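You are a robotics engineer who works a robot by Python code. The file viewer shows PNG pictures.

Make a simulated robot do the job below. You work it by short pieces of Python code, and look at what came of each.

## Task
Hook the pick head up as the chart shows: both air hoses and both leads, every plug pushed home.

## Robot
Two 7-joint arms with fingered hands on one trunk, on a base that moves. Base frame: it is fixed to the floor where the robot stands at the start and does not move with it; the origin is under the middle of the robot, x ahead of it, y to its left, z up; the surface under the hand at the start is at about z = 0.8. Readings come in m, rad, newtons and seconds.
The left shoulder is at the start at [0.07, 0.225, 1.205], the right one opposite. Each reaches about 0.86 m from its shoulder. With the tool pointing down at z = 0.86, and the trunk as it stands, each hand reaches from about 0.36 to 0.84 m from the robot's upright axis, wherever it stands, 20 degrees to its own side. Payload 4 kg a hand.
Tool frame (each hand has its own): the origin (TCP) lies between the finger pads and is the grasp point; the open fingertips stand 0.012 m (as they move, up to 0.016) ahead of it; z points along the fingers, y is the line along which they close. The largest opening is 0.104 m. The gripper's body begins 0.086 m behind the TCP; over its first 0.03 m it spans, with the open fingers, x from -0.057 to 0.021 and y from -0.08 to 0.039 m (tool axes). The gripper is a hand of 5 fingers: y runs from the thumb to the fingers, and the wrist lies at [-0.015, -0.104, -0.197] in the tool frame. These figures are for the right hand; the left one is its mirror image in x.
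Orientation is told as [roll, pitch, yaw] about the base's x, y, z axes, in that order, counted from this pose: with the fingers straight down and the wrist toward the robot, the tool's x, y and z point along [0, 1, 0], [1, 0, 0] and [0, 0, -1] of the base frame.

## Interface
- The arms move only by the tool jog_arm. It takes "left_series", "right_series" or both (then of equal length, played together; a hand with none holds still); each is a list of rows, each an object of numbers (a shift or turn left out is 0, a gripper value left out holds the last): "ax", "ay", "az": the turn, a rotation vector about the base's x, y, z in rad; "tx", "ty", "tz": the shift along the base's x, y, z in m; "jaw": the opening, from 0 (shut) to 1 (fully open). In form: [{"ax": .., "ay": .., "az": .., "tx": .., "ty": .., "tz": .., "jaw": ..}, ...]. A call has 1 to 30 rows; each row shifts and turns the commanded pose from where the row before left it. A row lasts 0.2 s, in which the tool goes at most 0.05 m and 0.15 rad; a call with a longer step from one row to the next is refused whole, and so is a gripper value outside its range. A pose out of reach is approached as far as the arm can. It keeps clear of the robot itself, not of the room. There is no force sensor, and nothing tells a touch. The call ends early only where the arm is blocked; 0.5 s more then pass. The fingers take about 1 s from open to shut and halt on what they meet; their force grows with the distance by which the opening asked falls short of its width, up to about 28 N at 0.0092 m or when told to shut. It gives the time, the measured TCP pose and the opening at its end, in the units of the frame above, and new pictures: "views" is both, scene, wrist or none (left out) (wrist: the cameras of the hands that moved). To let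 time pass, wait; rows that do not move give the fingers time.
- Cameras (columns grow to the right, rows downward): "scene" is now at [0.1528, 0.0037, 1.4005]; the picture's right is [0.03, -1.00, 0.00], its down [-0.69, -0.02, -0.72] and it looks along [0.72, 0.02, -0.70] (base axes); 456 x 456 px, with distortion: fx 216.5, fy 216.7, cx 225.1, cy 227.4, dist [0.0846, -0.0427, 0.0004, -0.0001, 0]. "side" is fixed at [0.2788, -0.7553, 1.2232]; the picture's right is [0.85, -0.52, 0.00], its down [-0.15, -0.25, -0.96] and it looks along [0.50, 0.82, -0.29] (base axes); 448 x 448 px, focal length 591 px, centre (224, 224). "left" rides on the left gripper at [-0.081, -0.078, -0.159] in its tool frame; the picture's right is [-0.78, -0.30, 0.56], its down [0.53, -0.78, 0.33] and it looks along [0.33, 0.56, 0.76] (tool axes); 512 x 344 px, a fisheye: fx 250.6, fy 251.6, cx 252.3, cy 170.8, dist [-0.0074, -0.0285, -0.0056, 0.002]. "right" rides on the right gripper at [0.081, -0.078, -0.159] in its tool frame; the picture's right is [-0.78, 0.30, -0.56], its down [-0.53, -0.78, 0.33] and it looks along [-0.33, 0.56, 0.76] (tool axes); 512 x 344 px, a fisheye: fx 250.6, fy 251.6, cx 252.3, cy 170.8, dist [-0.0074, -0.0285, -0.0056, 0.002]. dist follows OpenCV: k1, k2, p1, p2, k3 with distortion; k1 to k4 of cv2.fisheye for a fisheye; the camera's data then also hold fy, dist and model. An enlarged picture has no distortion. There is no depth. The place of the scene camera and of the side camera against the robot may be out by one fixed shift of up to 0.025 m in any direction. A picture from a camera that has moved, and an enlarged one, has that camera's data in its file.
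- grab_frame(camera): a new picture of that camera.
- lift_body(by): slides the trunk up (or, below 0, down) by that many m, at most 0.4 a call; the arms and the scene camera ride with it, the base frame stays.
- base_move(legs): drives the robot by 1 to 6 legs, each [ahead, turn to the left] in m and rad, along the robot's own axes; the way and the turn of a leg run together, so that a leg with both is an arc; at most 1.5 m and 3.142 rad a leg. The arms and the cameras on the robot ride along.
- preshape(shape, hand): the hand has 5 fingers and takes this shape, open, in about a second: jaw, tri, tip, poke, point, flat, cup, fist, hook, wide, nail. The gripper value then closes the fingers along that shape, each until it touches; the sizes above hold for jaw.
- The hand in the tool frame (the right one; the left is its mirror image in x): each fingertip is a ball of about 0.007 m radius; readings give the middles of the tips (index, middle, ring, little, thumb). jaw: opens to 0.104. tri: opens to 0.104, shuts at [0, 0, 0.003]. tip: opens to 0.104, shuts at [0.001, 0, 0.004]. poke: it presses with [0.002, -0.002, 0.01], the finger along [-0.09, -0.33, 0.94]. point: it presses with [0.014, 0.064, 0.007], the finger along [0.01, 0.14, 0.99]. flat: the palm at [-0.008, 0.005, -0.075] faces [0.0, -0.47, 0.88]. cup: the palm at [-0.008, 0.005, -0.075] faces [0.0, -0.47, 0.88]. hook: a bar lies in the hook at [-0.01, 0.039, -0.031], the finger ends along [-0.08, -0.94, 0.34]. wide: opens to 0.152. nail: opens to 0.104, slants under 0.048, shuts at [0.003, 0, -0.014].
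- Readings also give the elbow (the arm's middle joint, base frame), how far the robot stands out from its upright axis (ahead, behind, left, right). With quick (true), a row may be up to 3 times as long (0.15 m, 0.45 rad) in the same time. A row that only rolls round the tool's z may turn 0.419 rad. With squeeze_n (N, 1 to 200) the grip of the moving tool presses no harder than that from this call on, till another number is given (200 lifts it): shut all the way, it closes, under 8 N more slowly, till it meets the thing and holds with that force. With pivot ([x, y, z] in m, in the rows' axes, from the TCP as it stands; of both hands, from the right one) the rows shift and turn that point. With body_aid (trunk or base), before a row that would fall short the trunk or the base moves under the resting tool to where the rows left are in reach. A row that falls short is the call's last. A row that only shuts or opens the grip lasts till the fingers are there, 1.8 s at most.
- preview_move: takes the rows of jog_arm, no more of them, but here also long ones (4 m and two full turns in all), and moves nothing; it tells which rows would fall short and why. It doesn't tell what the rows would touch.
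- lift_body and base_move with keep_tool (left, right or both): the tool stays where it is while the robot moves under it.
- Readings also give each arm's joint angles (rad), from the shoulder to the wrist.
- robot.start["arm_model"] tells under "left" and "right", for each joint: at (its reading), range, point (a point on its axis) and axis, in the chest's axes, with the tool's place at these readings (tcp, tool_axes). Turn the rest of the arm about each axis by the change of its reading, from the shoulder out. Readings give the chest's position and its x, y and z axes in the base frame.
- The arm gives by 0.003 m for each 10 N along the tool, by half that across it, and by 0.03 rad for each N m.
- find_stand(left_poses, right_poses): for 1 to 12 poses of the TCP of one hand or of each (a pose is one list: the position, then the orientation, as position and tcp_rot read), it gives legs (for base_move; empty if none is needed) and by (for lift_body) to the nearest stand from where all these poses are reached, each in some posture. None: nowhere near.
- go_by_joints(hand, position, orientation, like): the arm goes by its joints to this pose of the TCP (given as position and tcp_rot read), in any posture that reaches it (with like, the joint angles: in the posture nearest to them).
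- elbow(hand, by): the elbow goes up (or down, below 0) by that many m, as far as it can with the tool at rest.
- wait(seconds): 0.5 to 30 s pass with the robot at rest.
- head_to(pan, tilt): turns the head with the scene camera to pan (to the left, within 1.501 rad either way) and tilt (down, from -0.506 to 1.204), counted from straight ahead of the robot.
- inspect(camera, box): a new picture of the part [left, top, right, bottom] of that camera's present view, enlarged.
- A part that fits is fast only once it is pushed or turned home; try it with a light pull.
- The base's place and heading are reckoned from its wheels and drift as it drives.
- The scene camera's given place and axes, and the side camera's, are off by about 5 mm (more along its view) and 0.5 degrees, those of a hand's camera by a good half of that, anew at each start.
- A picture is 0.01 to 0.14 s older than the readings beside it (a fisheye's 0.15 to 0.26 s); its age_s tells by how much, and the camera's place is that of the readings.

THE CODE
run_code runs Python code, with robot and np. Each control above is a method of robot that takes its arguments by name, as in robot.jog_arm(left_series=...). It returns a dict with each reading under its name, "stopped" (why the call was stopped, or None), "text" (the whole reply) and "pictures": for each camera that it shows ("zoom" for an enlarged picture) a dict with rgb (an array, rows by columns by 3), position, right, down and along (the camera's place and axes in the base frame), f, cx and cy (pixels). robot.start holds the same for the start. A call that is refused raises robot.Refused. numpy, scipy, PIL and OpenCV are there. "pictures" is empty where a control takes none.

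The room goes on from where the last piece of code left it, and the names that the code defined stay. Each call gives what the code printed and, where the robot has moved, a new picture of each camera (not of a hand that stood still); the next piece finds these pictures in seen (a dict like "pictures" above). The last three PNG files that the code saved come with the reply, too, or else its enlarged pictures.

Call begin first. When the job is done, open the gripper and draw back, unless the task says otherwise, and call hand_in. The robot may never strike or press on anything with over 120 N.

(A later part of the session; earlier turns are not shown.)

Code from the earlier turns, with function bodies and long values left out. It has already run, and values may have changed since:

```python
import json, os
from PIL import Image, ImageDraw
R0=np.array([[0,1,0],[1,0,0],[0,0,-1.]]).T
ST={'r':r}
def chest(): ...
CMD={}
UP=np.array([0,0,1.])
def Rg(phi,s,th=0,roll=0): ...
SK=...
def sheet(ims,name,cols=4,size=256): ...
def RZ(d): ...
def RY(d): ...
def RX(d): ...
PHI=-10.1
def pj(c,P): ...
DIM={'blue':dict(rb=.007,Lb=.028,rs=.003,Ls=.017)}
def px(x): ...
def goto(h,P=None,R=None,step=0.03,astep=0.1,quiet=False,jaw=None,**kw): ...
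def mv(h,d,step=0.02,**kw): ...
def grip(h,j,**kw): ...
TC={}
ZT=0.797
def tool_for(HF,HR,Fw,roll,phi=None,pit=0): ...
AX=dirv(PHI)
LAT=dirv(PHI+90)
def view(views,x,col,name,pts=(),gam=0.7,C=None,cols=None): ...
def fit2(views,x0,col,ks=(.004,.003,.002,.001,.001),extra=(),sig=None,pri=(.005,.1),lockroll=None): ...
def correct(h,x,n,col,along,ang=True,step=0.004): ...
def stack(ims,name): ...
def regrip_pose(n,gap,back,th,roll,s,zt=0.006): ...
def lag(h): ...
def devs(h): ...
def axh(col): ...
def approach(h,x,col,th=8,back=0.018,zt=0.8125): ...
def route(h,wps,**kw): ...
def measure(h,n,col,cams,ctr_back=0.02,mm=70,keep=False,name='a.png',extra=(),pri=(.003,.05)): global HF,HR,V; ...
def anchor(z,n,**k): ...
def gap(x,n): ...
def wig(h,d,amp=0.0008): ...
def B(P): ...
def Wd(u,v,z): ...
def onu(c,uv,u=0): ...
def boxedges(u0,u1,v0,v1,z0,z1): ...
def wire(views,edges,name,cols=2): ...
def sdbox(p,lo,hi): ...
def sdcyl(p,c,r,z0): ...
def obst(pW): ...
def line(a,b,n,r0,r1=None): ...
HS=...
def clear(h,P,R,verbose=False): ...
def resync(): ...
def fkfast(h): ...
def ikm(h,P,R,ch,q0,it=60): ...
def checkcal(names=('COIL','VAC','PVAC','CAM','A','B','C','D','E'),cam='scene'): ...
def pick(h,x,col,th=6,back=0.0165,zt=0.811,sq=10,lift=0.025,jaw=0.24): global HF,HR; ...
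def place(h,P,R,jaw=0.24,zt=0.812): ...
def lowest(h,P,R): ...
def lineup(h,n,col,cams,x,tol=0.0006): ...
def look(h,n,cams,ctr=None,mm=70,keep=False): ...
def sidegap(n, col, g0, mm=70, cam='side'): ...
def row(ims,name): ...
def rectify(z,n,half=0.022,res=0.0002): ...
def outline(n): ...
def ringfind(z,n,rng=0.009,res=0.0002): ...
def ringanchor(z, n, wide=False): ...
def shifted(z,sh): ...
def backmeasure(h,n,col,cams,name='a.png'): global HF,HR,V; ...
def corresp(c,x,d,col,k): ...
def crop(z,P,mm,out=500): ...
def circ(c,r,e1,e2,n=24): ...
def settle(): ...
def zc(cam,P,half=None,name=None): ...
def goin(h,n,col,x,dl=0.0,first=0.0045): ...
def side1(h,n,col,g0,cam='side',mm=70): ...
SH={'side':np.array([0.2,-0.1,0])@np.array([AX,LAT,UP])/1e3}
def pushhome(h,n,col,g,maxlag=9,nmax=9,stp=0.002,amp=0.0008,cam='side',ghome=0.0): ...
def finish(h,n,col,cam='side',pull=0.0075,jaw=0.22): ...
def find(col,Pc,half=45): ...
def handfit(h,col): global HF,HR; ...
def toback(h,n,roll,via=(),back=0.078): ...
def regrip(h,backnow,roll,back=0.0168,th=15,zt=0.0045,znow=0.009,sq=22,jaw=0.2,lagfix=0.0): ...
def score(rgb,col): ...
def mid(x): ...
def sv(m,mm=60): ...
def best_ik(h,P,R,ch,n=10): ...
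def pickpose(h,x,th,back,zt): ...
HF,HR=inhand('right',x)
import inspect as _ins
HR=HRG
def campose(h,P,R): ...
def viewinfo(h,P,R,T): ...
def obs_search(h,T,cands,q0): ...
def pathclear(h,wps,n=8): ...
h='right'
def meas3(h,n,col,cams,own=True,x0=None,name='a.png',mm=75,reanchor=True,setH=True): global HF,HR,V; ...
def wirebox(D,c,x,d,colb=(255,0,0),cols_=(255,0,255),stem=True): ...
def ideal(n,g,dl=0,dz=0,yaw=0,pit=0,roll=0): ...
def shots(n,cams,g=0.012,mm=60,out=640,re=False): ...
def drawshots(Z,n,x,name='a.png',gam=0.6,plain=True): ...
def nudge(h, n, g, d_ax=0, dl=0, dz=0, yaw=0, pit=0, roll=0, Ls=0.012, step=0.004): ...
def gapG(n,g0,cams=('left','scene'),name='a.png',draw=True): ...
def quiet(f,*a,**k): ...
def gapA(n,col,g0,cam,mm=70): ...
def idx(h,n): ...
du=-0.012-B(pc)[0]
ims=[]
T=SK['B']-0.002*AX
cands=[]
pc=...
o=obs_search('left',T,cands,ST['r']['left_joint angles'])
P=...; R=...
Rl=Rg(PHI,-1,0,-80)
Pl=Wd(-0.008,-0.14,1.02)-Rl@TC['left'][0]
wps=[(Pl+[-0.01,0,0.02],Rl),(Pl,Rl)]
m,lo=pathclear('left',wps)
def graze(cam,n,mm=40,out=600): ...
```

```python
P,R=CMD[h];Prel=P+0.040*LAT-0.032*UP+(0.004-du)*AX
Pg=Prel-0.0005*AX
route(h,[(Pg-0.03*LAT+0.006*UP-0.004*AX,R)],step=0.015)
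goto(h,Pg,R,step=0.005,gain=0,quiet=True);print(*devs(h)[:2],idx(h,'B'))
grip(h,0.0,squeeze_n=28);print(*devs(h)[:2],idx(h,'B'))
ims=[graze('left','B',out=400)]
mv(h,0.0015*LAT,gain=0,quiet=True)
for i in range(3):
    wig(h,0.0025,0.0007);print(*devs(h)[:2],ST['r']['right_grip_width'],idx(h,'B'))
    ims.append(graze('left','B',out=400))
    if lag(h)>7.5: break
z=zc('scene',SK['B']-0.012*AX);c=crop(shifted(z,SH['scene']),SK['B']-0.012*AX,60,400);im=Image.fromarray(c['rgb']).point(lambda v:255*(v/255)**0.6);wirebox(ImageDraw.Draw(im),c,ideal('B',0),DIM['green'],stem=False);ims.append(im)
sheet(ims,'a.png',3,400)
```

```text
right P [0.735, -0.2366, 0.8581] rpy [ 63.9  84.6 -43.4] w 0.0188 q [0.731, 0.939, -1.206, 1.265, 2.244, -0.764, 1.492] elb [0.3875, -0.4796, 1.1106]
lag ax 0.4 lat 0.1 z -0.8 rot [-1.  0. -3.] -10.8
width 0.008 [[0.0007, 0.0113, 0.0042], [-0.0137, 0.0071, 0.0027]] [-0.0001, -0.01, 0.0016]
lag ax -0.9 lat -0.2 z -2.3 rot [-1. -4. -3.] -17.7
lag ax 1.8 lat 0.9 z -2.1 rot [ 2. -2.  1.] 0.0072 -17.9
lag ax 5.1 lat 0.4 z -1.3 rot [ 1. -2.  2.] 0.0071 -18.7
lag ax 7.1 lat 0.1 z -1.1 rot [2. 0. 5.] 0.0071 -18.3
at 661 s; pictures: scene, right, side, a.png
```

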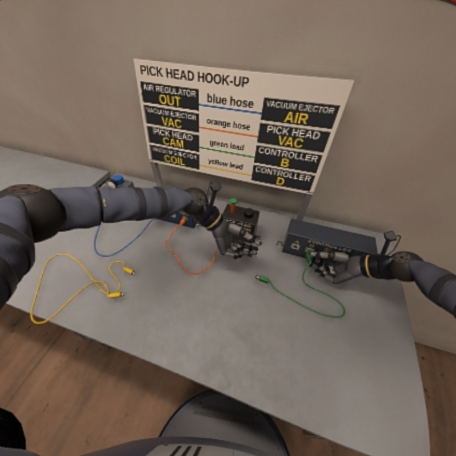

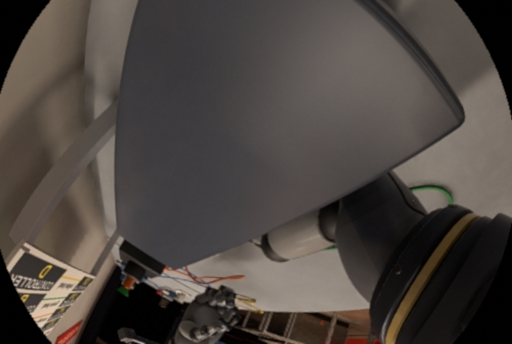

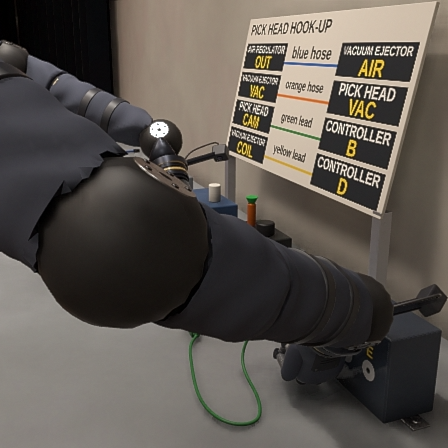

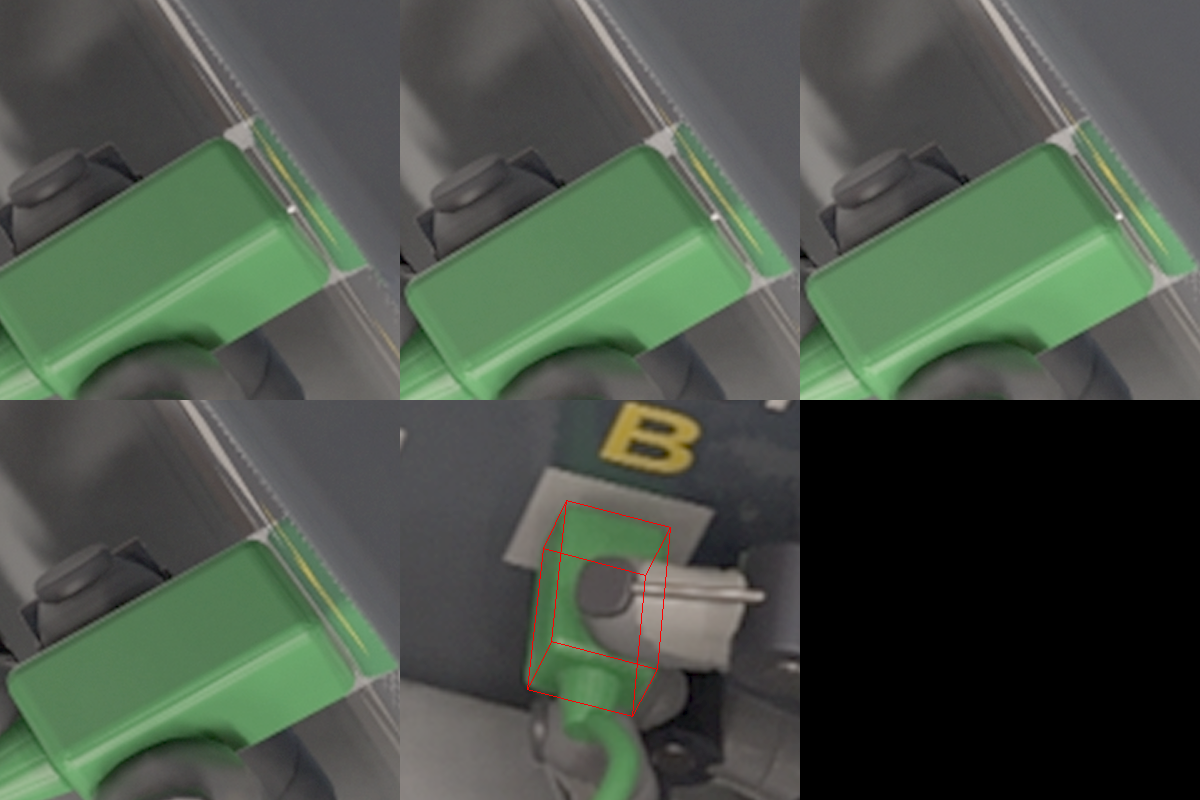

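```python
ims=[]
for i in range(2):
    wig(h,0.001,0.0007);print(*devs(h)[:2],ST['r']['right_grip_width'],idx(h,'B'));ims.append(graze('left','B',out=500))
mv(h,-0.006*AX,step=0.003,gain=0,quiet=True);print(*devs(h)[:2])
grip(h,0.19)
mv(h,-0.001*AX+0.0005*UP,gain=0,quiet=True)
mv(h,-0.03*LAT-0.005*AX+0.003*UP,step=0.006,gain=0,quiet=True)
ims.append(graze('left','B',out=500))
row(ims,'a.png')
```

```text
lag ax 6.8 lat -0.7 z 0.6 rot [1. 0. 6.] 0.007 -17.0
lag ax 7.7 lat -0.7 z 0.7 rot [1. 1. 4.] 0.007 -16.9
lag ax 2.1 lat -0.7 z 0.4 rot [ 2. -1.  0.]
width 0.0197 [[0.0094, 0.0172, 0.0033], [-0.0083, 0.018, 0.0044]] [0.0003, -0.018, 0.0029]
at 670 s; pictures: scene, right, side, a.png
```

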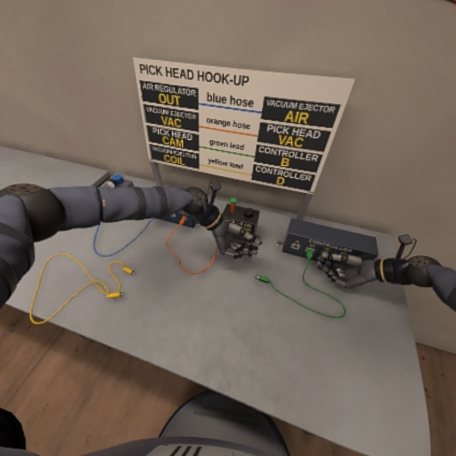

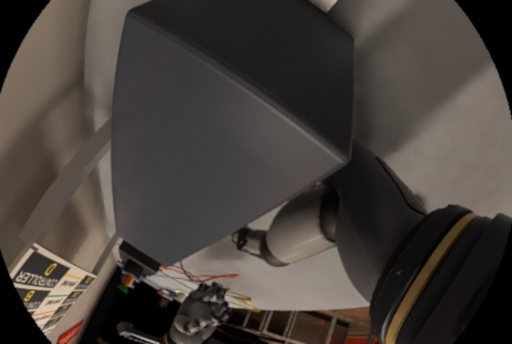

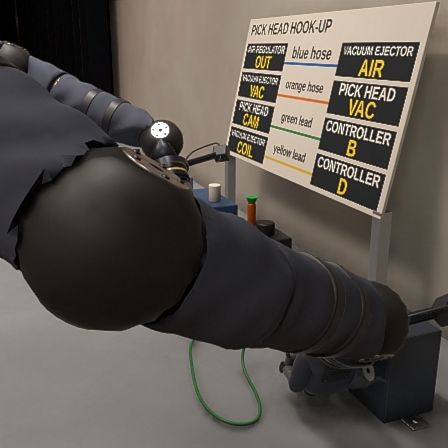

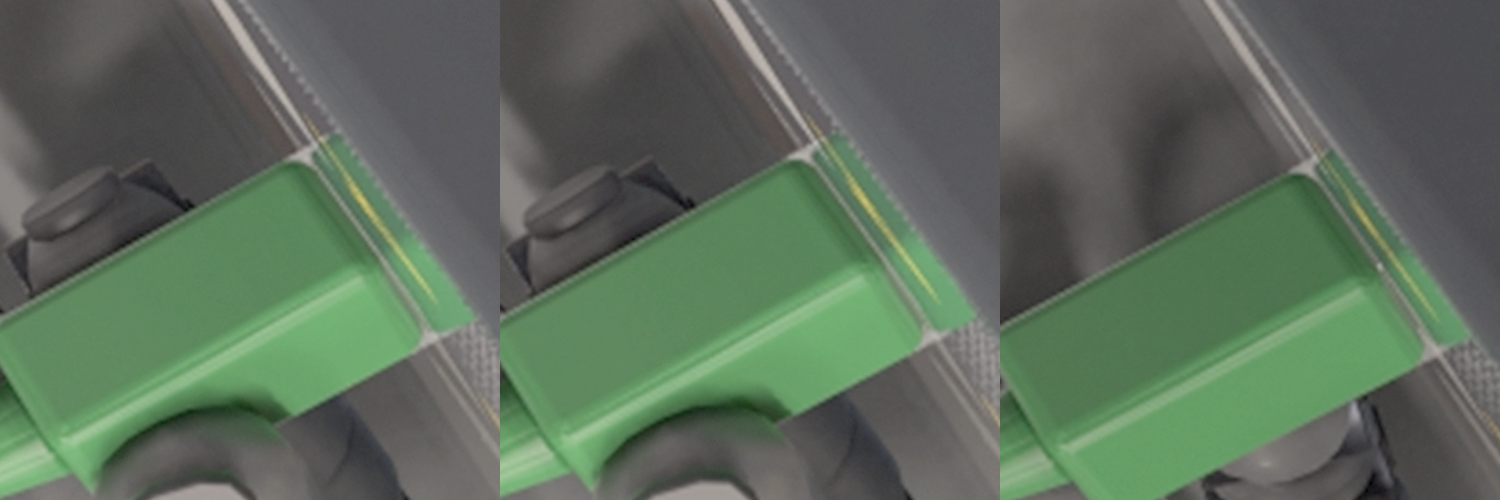

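```python
P,R=CMD['right']
wps=[(P-0.012*LAT+0.02*UP-0.01*AX,R),(P-0.015*LAT+0.07*UP-0.06*AX,R)]
pathclear('right',wps);route('right',wps,step=0.015)
P,R=CMD['left']
wps=[(P+0.12*LAT+0.04*UP-0.02*AX,R)]
pathclear('left',wps);route('left',wps)
DIM['green_']=DIM['green']
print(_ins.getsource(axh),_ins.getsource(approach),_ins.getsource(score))
```

```text
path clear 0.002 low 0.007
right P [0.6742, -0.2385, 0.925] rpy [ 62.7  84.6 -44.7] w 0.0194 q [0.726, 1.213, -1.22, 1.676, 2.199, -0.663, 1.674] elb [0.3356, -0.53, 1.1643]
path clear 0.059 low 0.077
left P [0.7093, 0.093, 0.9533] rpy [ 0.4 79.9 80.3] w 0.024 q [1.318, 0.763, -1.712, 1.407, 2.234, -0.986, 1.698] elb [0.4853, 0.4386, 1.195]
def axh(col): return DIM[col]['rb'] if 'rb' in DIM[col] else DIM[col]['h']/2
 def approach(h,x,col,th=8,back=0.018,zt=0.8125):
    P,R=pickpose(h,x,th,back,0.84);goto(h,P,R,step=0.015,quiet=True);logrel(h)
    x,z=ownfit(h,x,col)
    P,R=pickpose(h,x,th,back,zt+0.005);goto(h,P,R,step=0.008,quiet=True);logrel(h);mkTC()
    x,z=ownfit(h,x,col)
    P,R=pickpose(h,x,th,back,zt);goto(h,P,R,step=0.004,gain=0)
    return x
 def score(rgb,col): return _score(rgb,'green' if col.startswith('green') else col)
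at 673 s; pictures: scene, right, left, side
```

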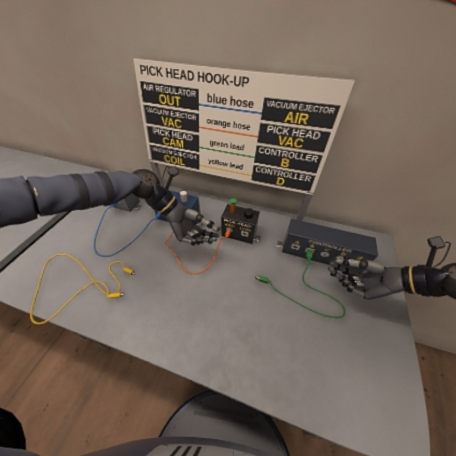

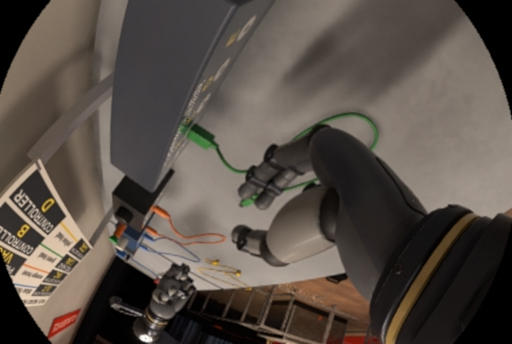

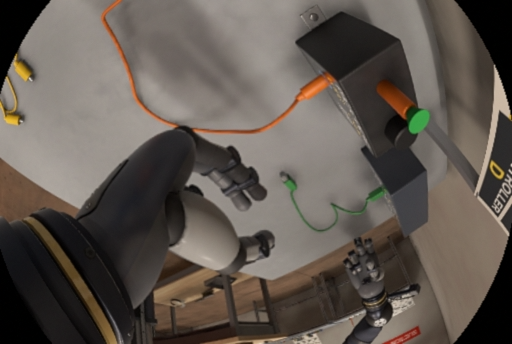

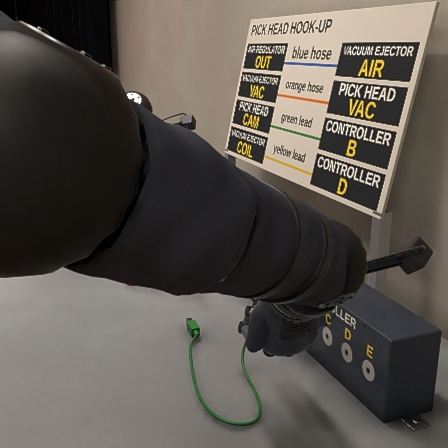

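```python
Pc=np.array([0.66,-0.06,0.804])
V_=[crop(zc(c,Pc),Pc,70) for c in['scene','side','left']]
for col in['greenN','green']:
    x0=np.r_[0.662,-0.05,ZT+axh(col),np.radians(72),0,0]
    x,VV,C,sh=fit2(V_,x0,col,ks=(.006,.004,.003,.002,.001),pri=(.01,.3));print(col,px(x),[len(c) for c in C],(sh*1000).round(1).tolist())
    view(VV,x,col,col+'.png',C=C,cols=3)
    if col=='greenN': xN=x
    else: xG=x
stack([Image.open('greenN.png').copy(),Image.open('green.png').copy()],'a.png');os.remove('greenN.png');os.remove('green.png')
```

```text
greenN F [ 0.6643 -0.0549  0.8079] yaw 77.0 pitch 0.1 roll -0.7 [53, 42, 34] [[-0.8, -0.0], [0.4, 1.5], [0.6, -0.0]]
green F [ 0.6645 -0.0537  0.8058] yaw 77.2 pitch 0.5 roll -12.7 [55, 34, 17] [[0.6, -0.7], [0.7, -0.1], [-1.6, 0.0]]
at 674 s; pictures: scene, side, a.png
```

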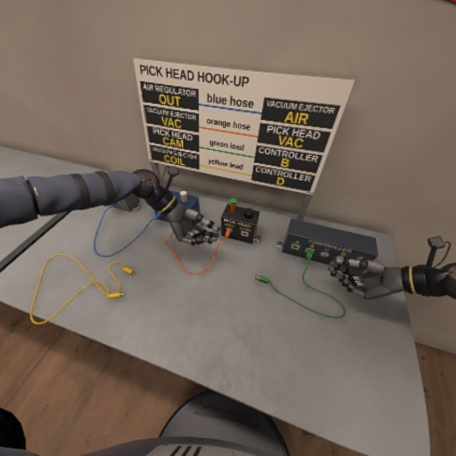

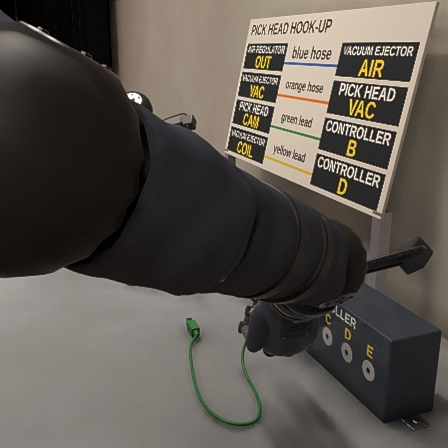

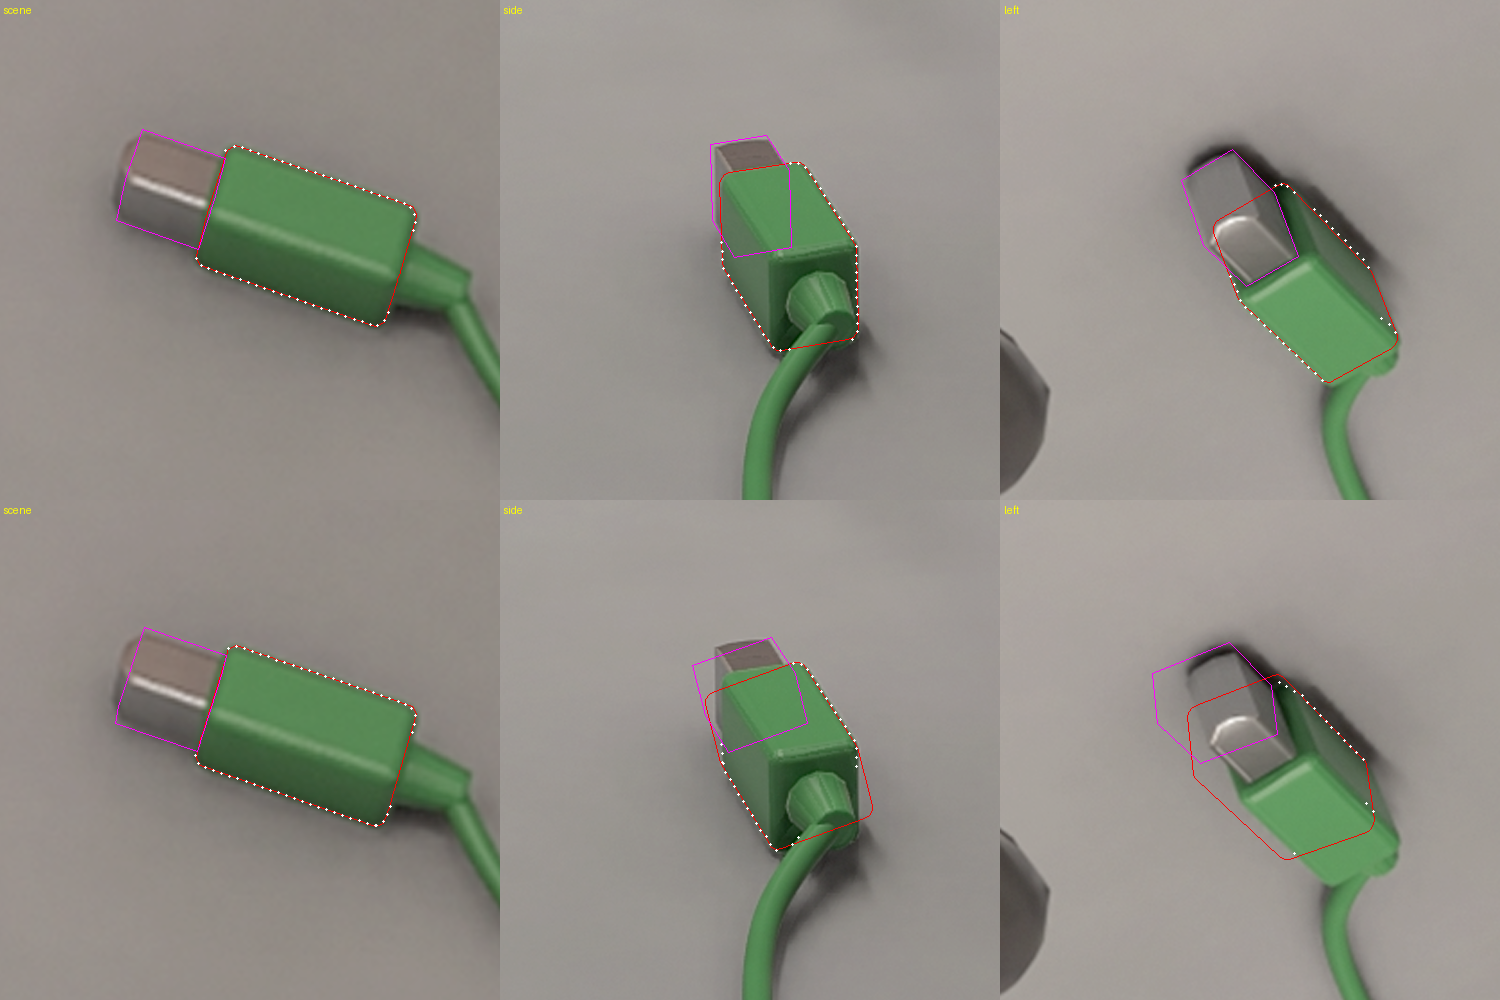

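```python
for g in [0.07,0.02,0.0]:
    P,R=tool_for(HF,HR,SK['CAM']-g*AX,0)
    q,e,m,el=ikm('right',P,R,chest(),ST['r']['right_joint angles']);print(g,B(P),'cam',B(P+R@HS[30,:3]),'low %.4f'%lowest('right',P,R),q.round(2),round(e,4),round(m,2),el.round(2));clear('right',P,R,True)
Pp=Wd(0.12,-0.39,0.92)
V_=[crop(zc(c,Pp,60),Pp,220) for c in['scene','left']]
ims=[]
for c in V_:
    im=Image.fromarray(c['rgb']).point(lambda v:255*(v/255)**0.7);D=ImageDraw.Draw(im)
    for u in(0.08,0.10,0.12,0.14):
        uv=pj(c,np.array([Wd(u,v,ZT) for v in(-0.3,-0.45)]));D.line([tuple(p) for p in uv],fill=(255,0,0));D.text(tuple(uv[0]),str(u))
    for v in(-0.34,-0.36,-0.38,-0.40):
        uv=pj(c,np.array([Wd(u,v,ZT) for u in(0.07,0.16)]));D.line([tuple(p) for p in uv],fill=(0,255,0));D.text(tuple(uv[0]),str(v))
    ims.append(im)
row(ims,'a.png')
```

```text
0.07 [-0.0887 -0.2352  0.8489] cam [-0.0438 -0.4103  0.9489] low 0.0024 [ 0.6   0.51 -1.12  1.51  1.16 -0.57  2.5 ] 0.0 0.5 [ 0.42 -0.37  1.02]
{'ct': (0.037, 30)}
0.02 [-0.0387 -0.2352  0.8489] cam [ 0.0062 -0.4103  0.9489] low 0.0024 [ 0.94  0.51 -1.54  1.31  1.66 -0.35  2.32] 0.0 0.69 [ 0.48 -0.37  1.09]
{'ph': (0.017, 22), 'ct': (0.02, 30)}
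0.0 [-0.0187 -0.2352  0.8489] cam [ 0.0262 -0.4103  0.9489] low 0.0024 [ 0.92  0.47 -1.46  1.22  1.73 -0.42  2.19] 0.0 0.77 [ 0.48 -0.36  1.08]
{'ph': (-0.003, 22), 'ct': (0.02, 30), 'knob': (0.039, 17)}
at 674 s; pictures: a.png
```

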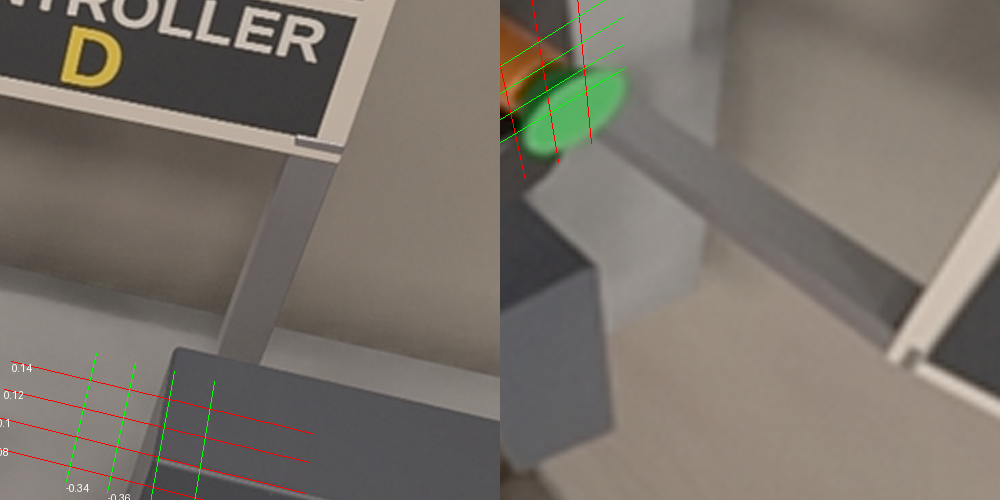

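```python
h='right'
xN[2]=ZT+axh('greenN');xN[4:]=0
Pp,Rp=pickpose(h,xN,6,0.018,0.87)
wps=[(np.array([0.65,-0.17,0.92]),Rg(20,1,6,20)),(Pp,Rp)]
pathclear(h,wps);route(h,wps)
pick(h,xN,'greenN',th=6,back=0.0178,zt=0.8142,sq=12,lift=0.03)
handfit(h,'greenN')
```

```text
path clear 0.063 low 0.056
right P [0.6579, -0.0741, 0.871] rpy [  5.8  -7.9 -13. ] w 0.0194 q [1.318, 0.476, -2.018, 1.991, 0.323, -1.429, 2.133] elb [0.5313, -0.3664, 1.1777]
right P [0.6585, -0.0734, 0.8502] rpy [  5.9  -7.7 -12.9] w 0.0194 q [1.272, 0.463, -2.028, 1.944, 0.283, -1.407, 2.143] elb [0.5314, -0.3583, 1.1621]
width 0.0229 [[0.0094, 0.0191, 0.0031], [-0.0092, 0.019, 0.0041]] [0.0006, -0.0203, 0.0039]
own F [ 0.6668 -0.0549  0.8046] yaw 77.0 pitch 0.0 roll 0.0 46
own F [ 0.6662 -0.0546  0.8046] yaw 77.2 pitch 0.0 roll 0.0 45
right P [0.66, -0.0723, 0.8155] rpy [  5.8  -7.8 -12.3] w 0.0229 q [1.215, 0.438, -2.059, 1.855, 0.223, -1.349, 2.169] elb [0.5245, -0.35, 1.1454]
own F [ 0.6671 -0.0543  0.8046] yaw 76.7 pitch 0.0 roll 0.0 51
width 0.0073 [[0.0096, 0.0108, 0.0047], [-0.0086, 0.011, 0.0042]] [-0.0001, -0.0122, 0.0027]
lag ax -0.4 lat 0.1 z -0.8 rot [-1.  4.  3.]
width 0.0073
in hand [ 0.0171 -0.0022  0.009 ] [ 0.993  -0.0322  0.1135] 38
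at 688 s; pictures: scene, right, side, a.png
```

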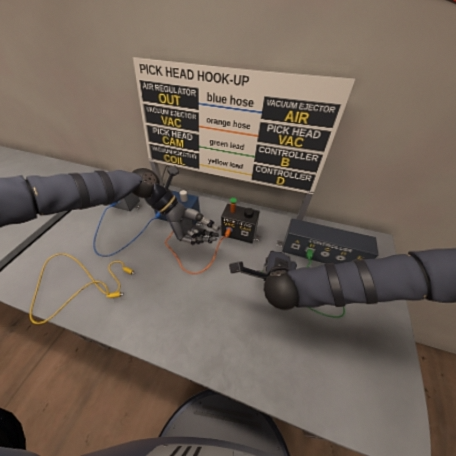

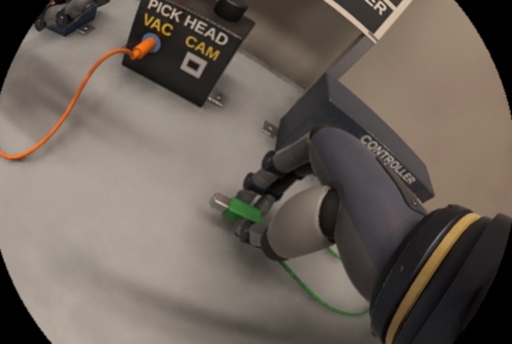

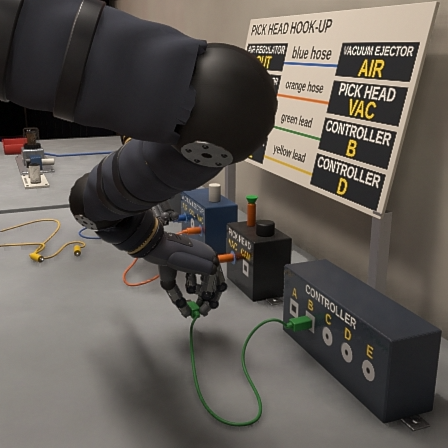

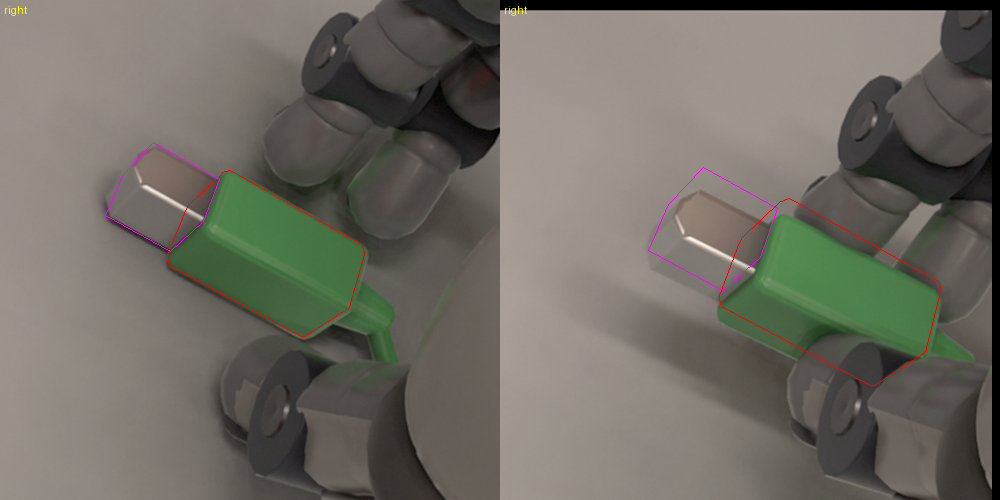

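```python
Ro=RZ(-80)@RY(-50)@R0;Po=np.array([0.735,-0.05,0.925])+(SK['CAM']-SK['B'])+0.01*LAT
print(viewinfo('left',Po,Ro,SK['CAM']-0.01*AX))
P,R=CMD['left']
wps=[(Po+[-0.02,0,0.03],Ro),(Po,Ro)]
m,lo=pathclear('left',wps);assert m>0.025
route('left',wps)
HRN=HR.copy();HFN=HF.copy();HR=HRN@RX(-90)
Pb,Rb=tool_for(HF,HR,SK['CAM']-0.085*AX,0)
P0,R0_=CMD[h]
Pm,Rm=tool_for(HFN,HRN,SK['CAM']-0.11*AX+[0,-0.04,0.04],0,phi=20)
wps=[(P0+[0,0,0.03],R0_),(Pm,Rm),(Pb+[0,0,0.04],Rb)]
pathclear(h,wps);print(lowest(h,Pb,Rb))
route(h,wps,step=0.02,astep=0.08)
```

```text
{'cam': array([0.665, 0.33 , 0.967]), 'dist': np.float64(0.364), 'off': np.float64(17.2), 'dirB': array([ 0.51, -0.8 , -0.33]), 'occ': np.float64(0.033), 'clear': np.float64(0.047), 'low': np.float64(0.1)}
path clear 0.047 low 0.100
left P [0.7747, 0.1746, 0.925] rpy [ -0.3 -50.1 -79.7] w 0.024 q [0.75, 0.524, -0.654, 0.756, 2.377, -1.386, -1.806] elb [0.4557, 0.3772, 1.0617]
path clear 0.069 low 0.030
0.005981740957278769
right P [0.7029, 0.0202, 0.8863] rpy [  -5.6   82.3 -112.4] w 0.0071 q [0.695, 0.548, -1.112, 1.618, 1.223, -0.806, 2.623] elb [0.4351, -0.3817, 1.0421]
at 704 s; pictures: scene, right, left, side
```

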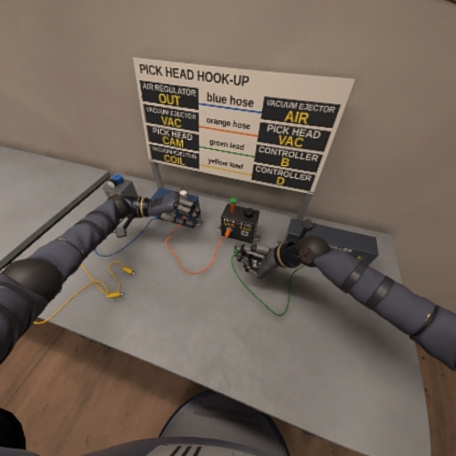

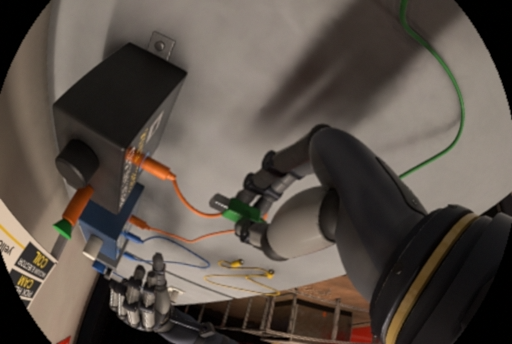

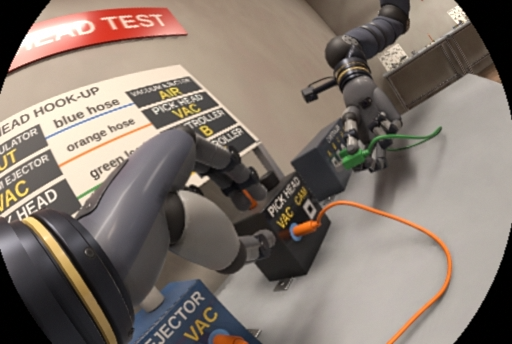

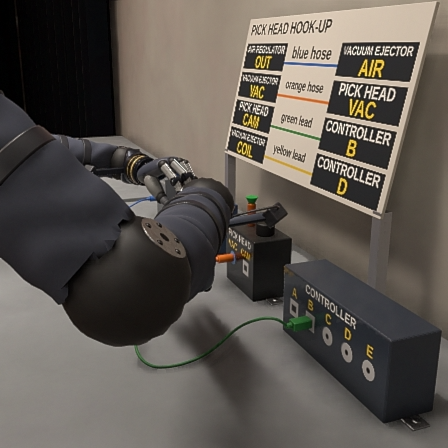

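```python
mv('left',[-0.012,-0.01,0.04],quiet=True)
Pb,Rb=tool_for(HF,HR,SK['CAM']-0.06*AX+[0,0,0.005],0)
route(h,[(Pb,Rb)],step=0.012)
x=meas3(h,'CAM','green',['left','scene'])
```

```text
right P [0.7286, 0.015, 0.8511] rpy [  -5.7   82.3 -112.7] w 0.0071 q [0.702, 0.487, -1.124, 1.424, 1.328, -0.759, 2.445] elb [0.4425, -0.3625, 1.0424]
ring left CAM q 3.73 cam shift ax/lat/z mm [-0.6  0.1 -1. ]
ring scene CAM q 3.04 cam shift ax/lat/z mm [-0.1  1.2  0.1]
tip rel socket mm: along -46.1 left 0.4 up 1.5 | yaw err 1.3 pitch 1.5 roll -2.5 | shoulder gap 58.1
w 0.0071 n [44, 32, 42] shifts [[-0.01, 0.01], [0.01, 0.01], [0.54, 3.79]]
at 708 s; pictures: scene, right, left, side, a.png
```

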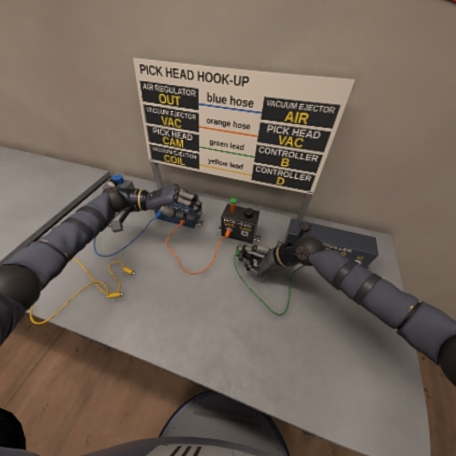

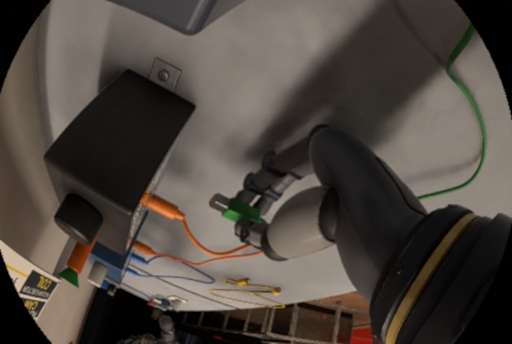

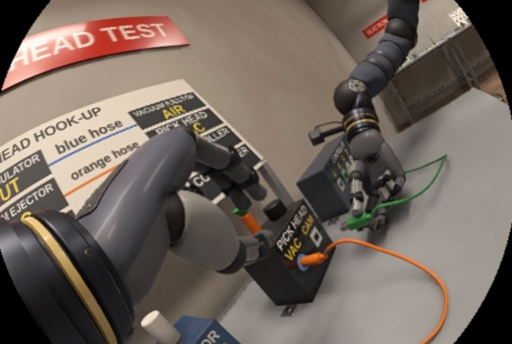

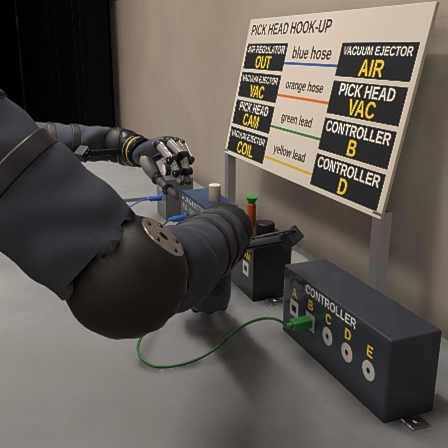

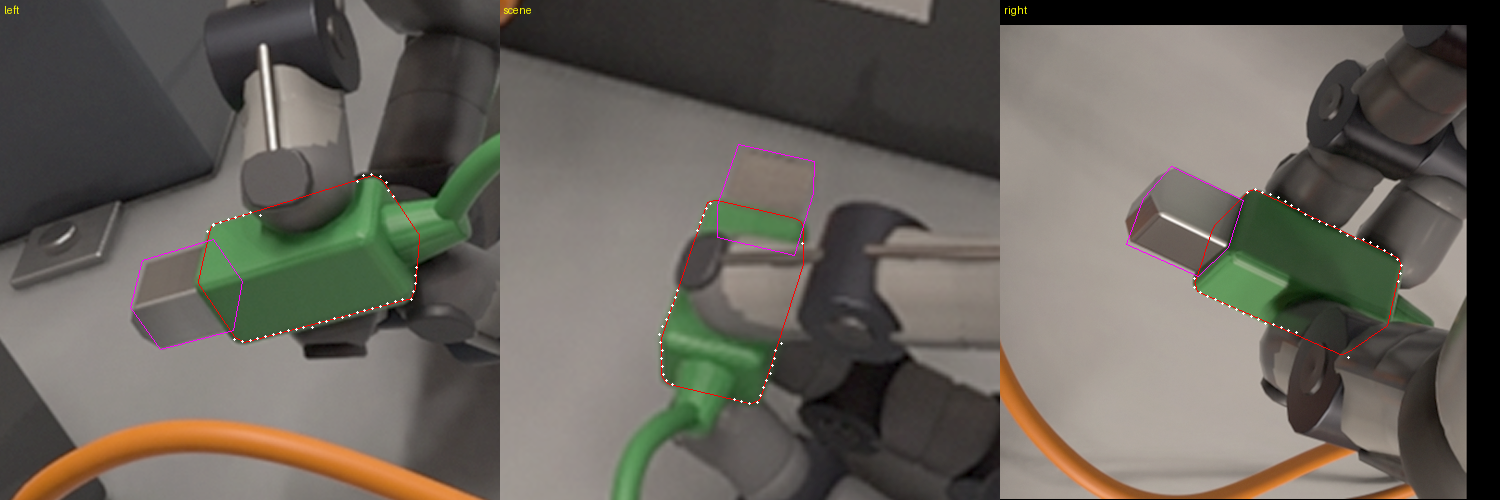

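```python
print(HF);P,R=tool_for(HF,HR,SK['CAM']-0.0*AX,0);print(lowest(h,P,R));clear(h,P,R,True)
correct(h,x,'CAM','green',-0.012,step=0.008);mv(h,0.008*AX+0.0005*UP,step=0.004,gain=0,quiet=True);print(*devs(h)[:2])
Z=shots('CAM',['left','scene'],0.016,60,600,re=True)
drawshots(Z,'CAM',ideal('CAM',0.016))
```

```text
[0.0186 0.0013 0.0104]
0.007244785201631299
{'ph': (0.001, 22), 'ct': (0.014, 3), 'knob': (0.036, 16)}
lag ax 0.0 lat 1.2 z -0.8 rot [-3. -6. -2.]
ring left CAM q 2.94 cam shift ax/lat/z mm [-0.6  0.1 -1. ]
ring scene CAM q 2.31 cam shift ax/lat/z mm [-0.1  1.1  0.1]
at 710 s; pictures: scene, right, side, a.png
```

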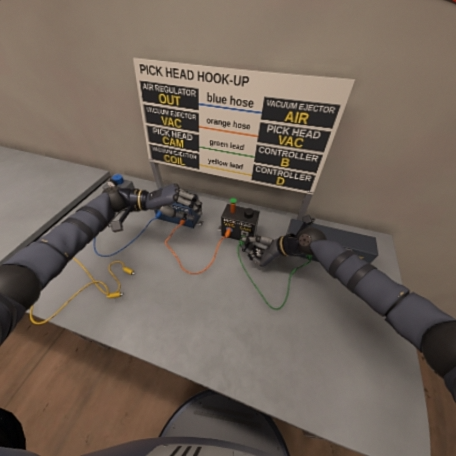

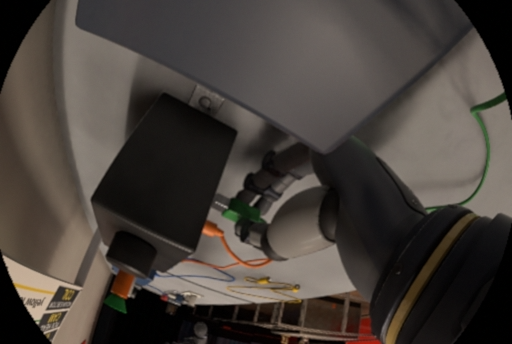

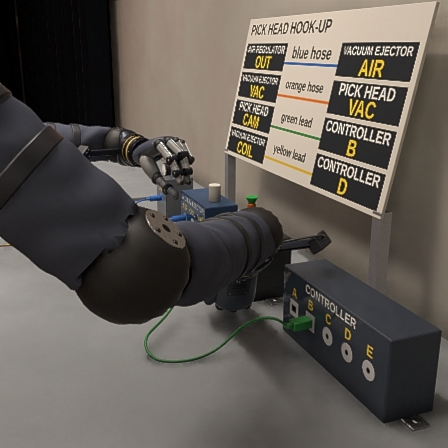

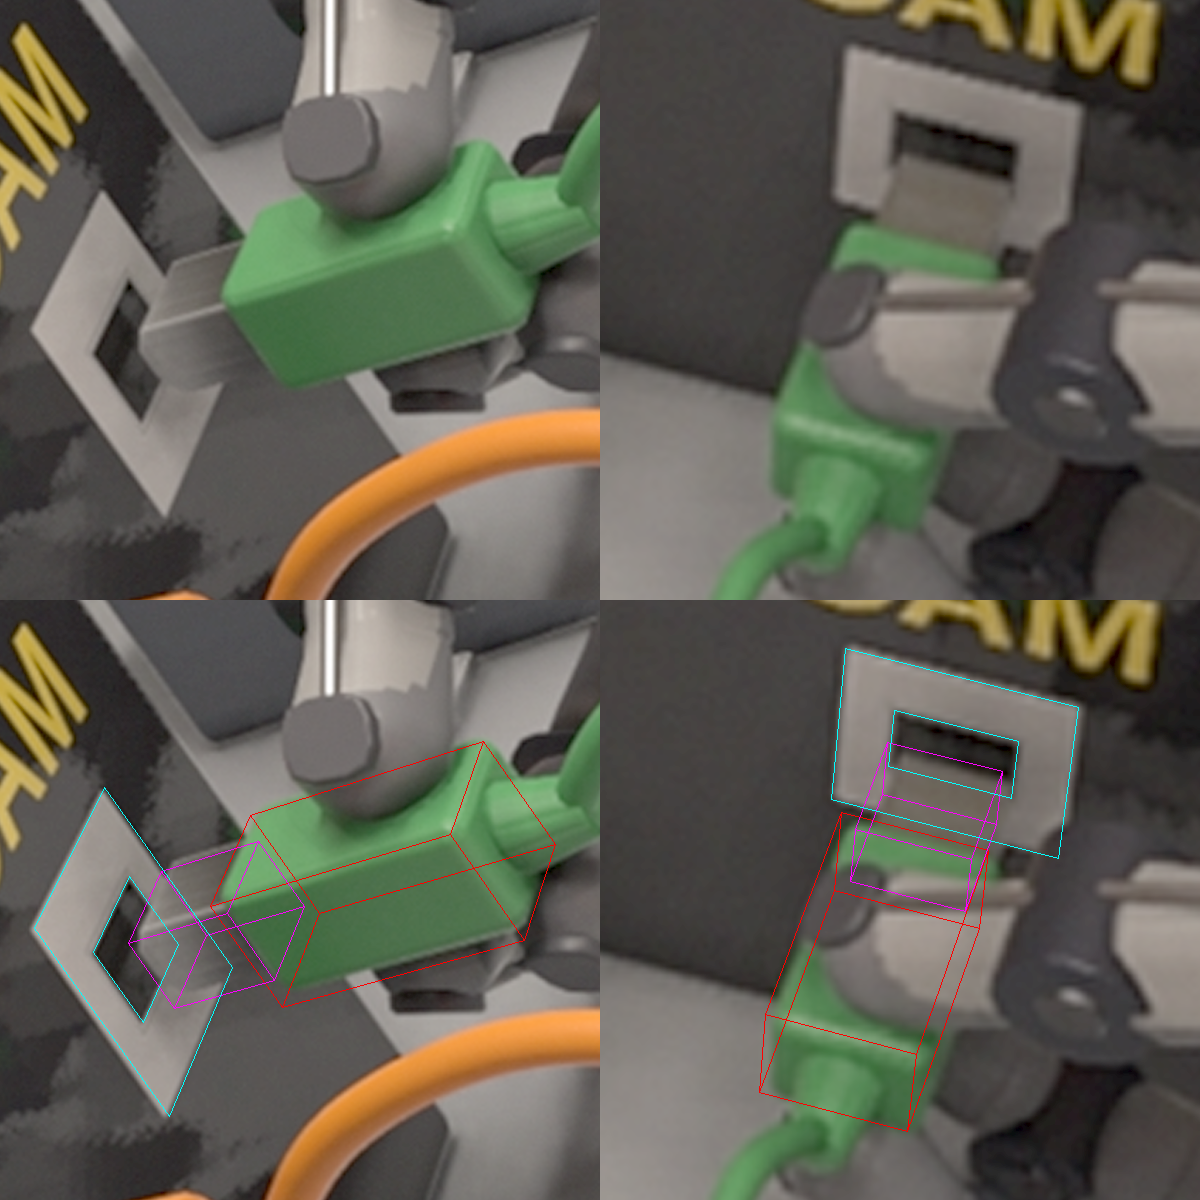

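```python
mv(h,0.0013*LAT-0.0003*UP+0.0025*AX,step=0.002,gain=0,quiet=True);print(*devs(h)[:2])
Z=shots('CAM',['left','scene'],0.014,60,600)
drawshots(Z,'CAM',ideal('CAM',0.014))
```

```text
lag ax 0.6 lat 1.1 z -0.4 rot [-3. -5. -2.]
at 711 s; pictures: scene, side, a.png
```

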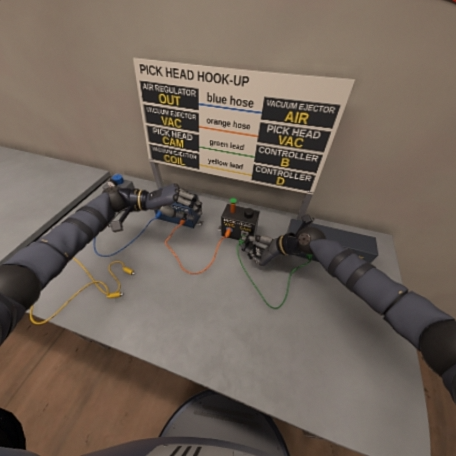

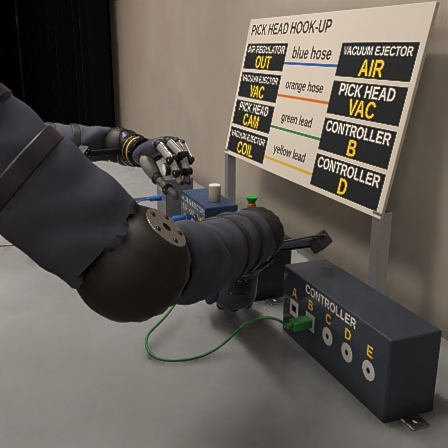

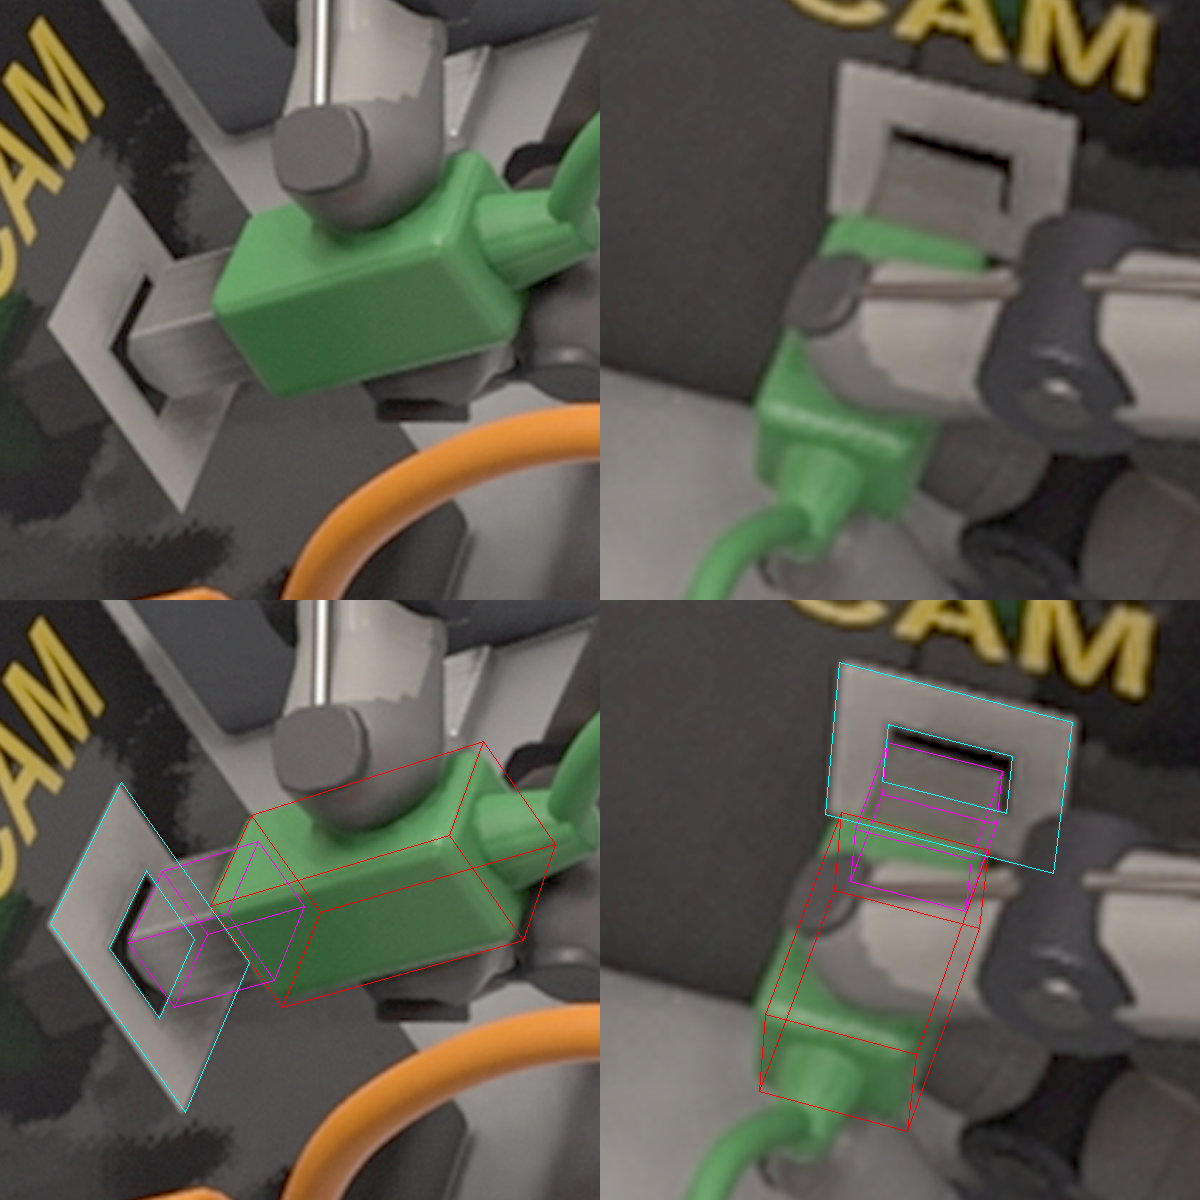

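```python
mv(h,0.003*AX-0.0003*LAT-0.0002*UP,step=0.0015,gain=0,quiet=True)
wig(h,0.003,0.0005);print(*devs(h)[:2]);g,im=gapA('CAM','green',[0.008,0.012],'left')
if g<0.0105:
    wig(h,0.0025,0.0005);print(*devs(h)[:2]);g,im=gapA('CAM','green',[g,g-0.002],'left')
Z=shots('CAM',['left','scene'],g,60,500);drawshots(Z,'CAM',ideal('CAM',g))
```

```text
lag ax 1.8 lat 0.7 z 0.8 rot [-3. -6.  2.]
  gap 8.4 shoulder up 0.0 pitch 1.6 (n=40, q 2.5, sh [-0.5  0.3 -1. ])
lag ax 1.0 lat 1.5 z 0.5 rot [-2. -7.  0.]
  gap 6.3 shoulder up -0.1 pitch 0.3 (n=39, q 2.5, sh [-0.6  0.2 -1. ])
at 716 s; pictures: scene, right, side, a.png
```

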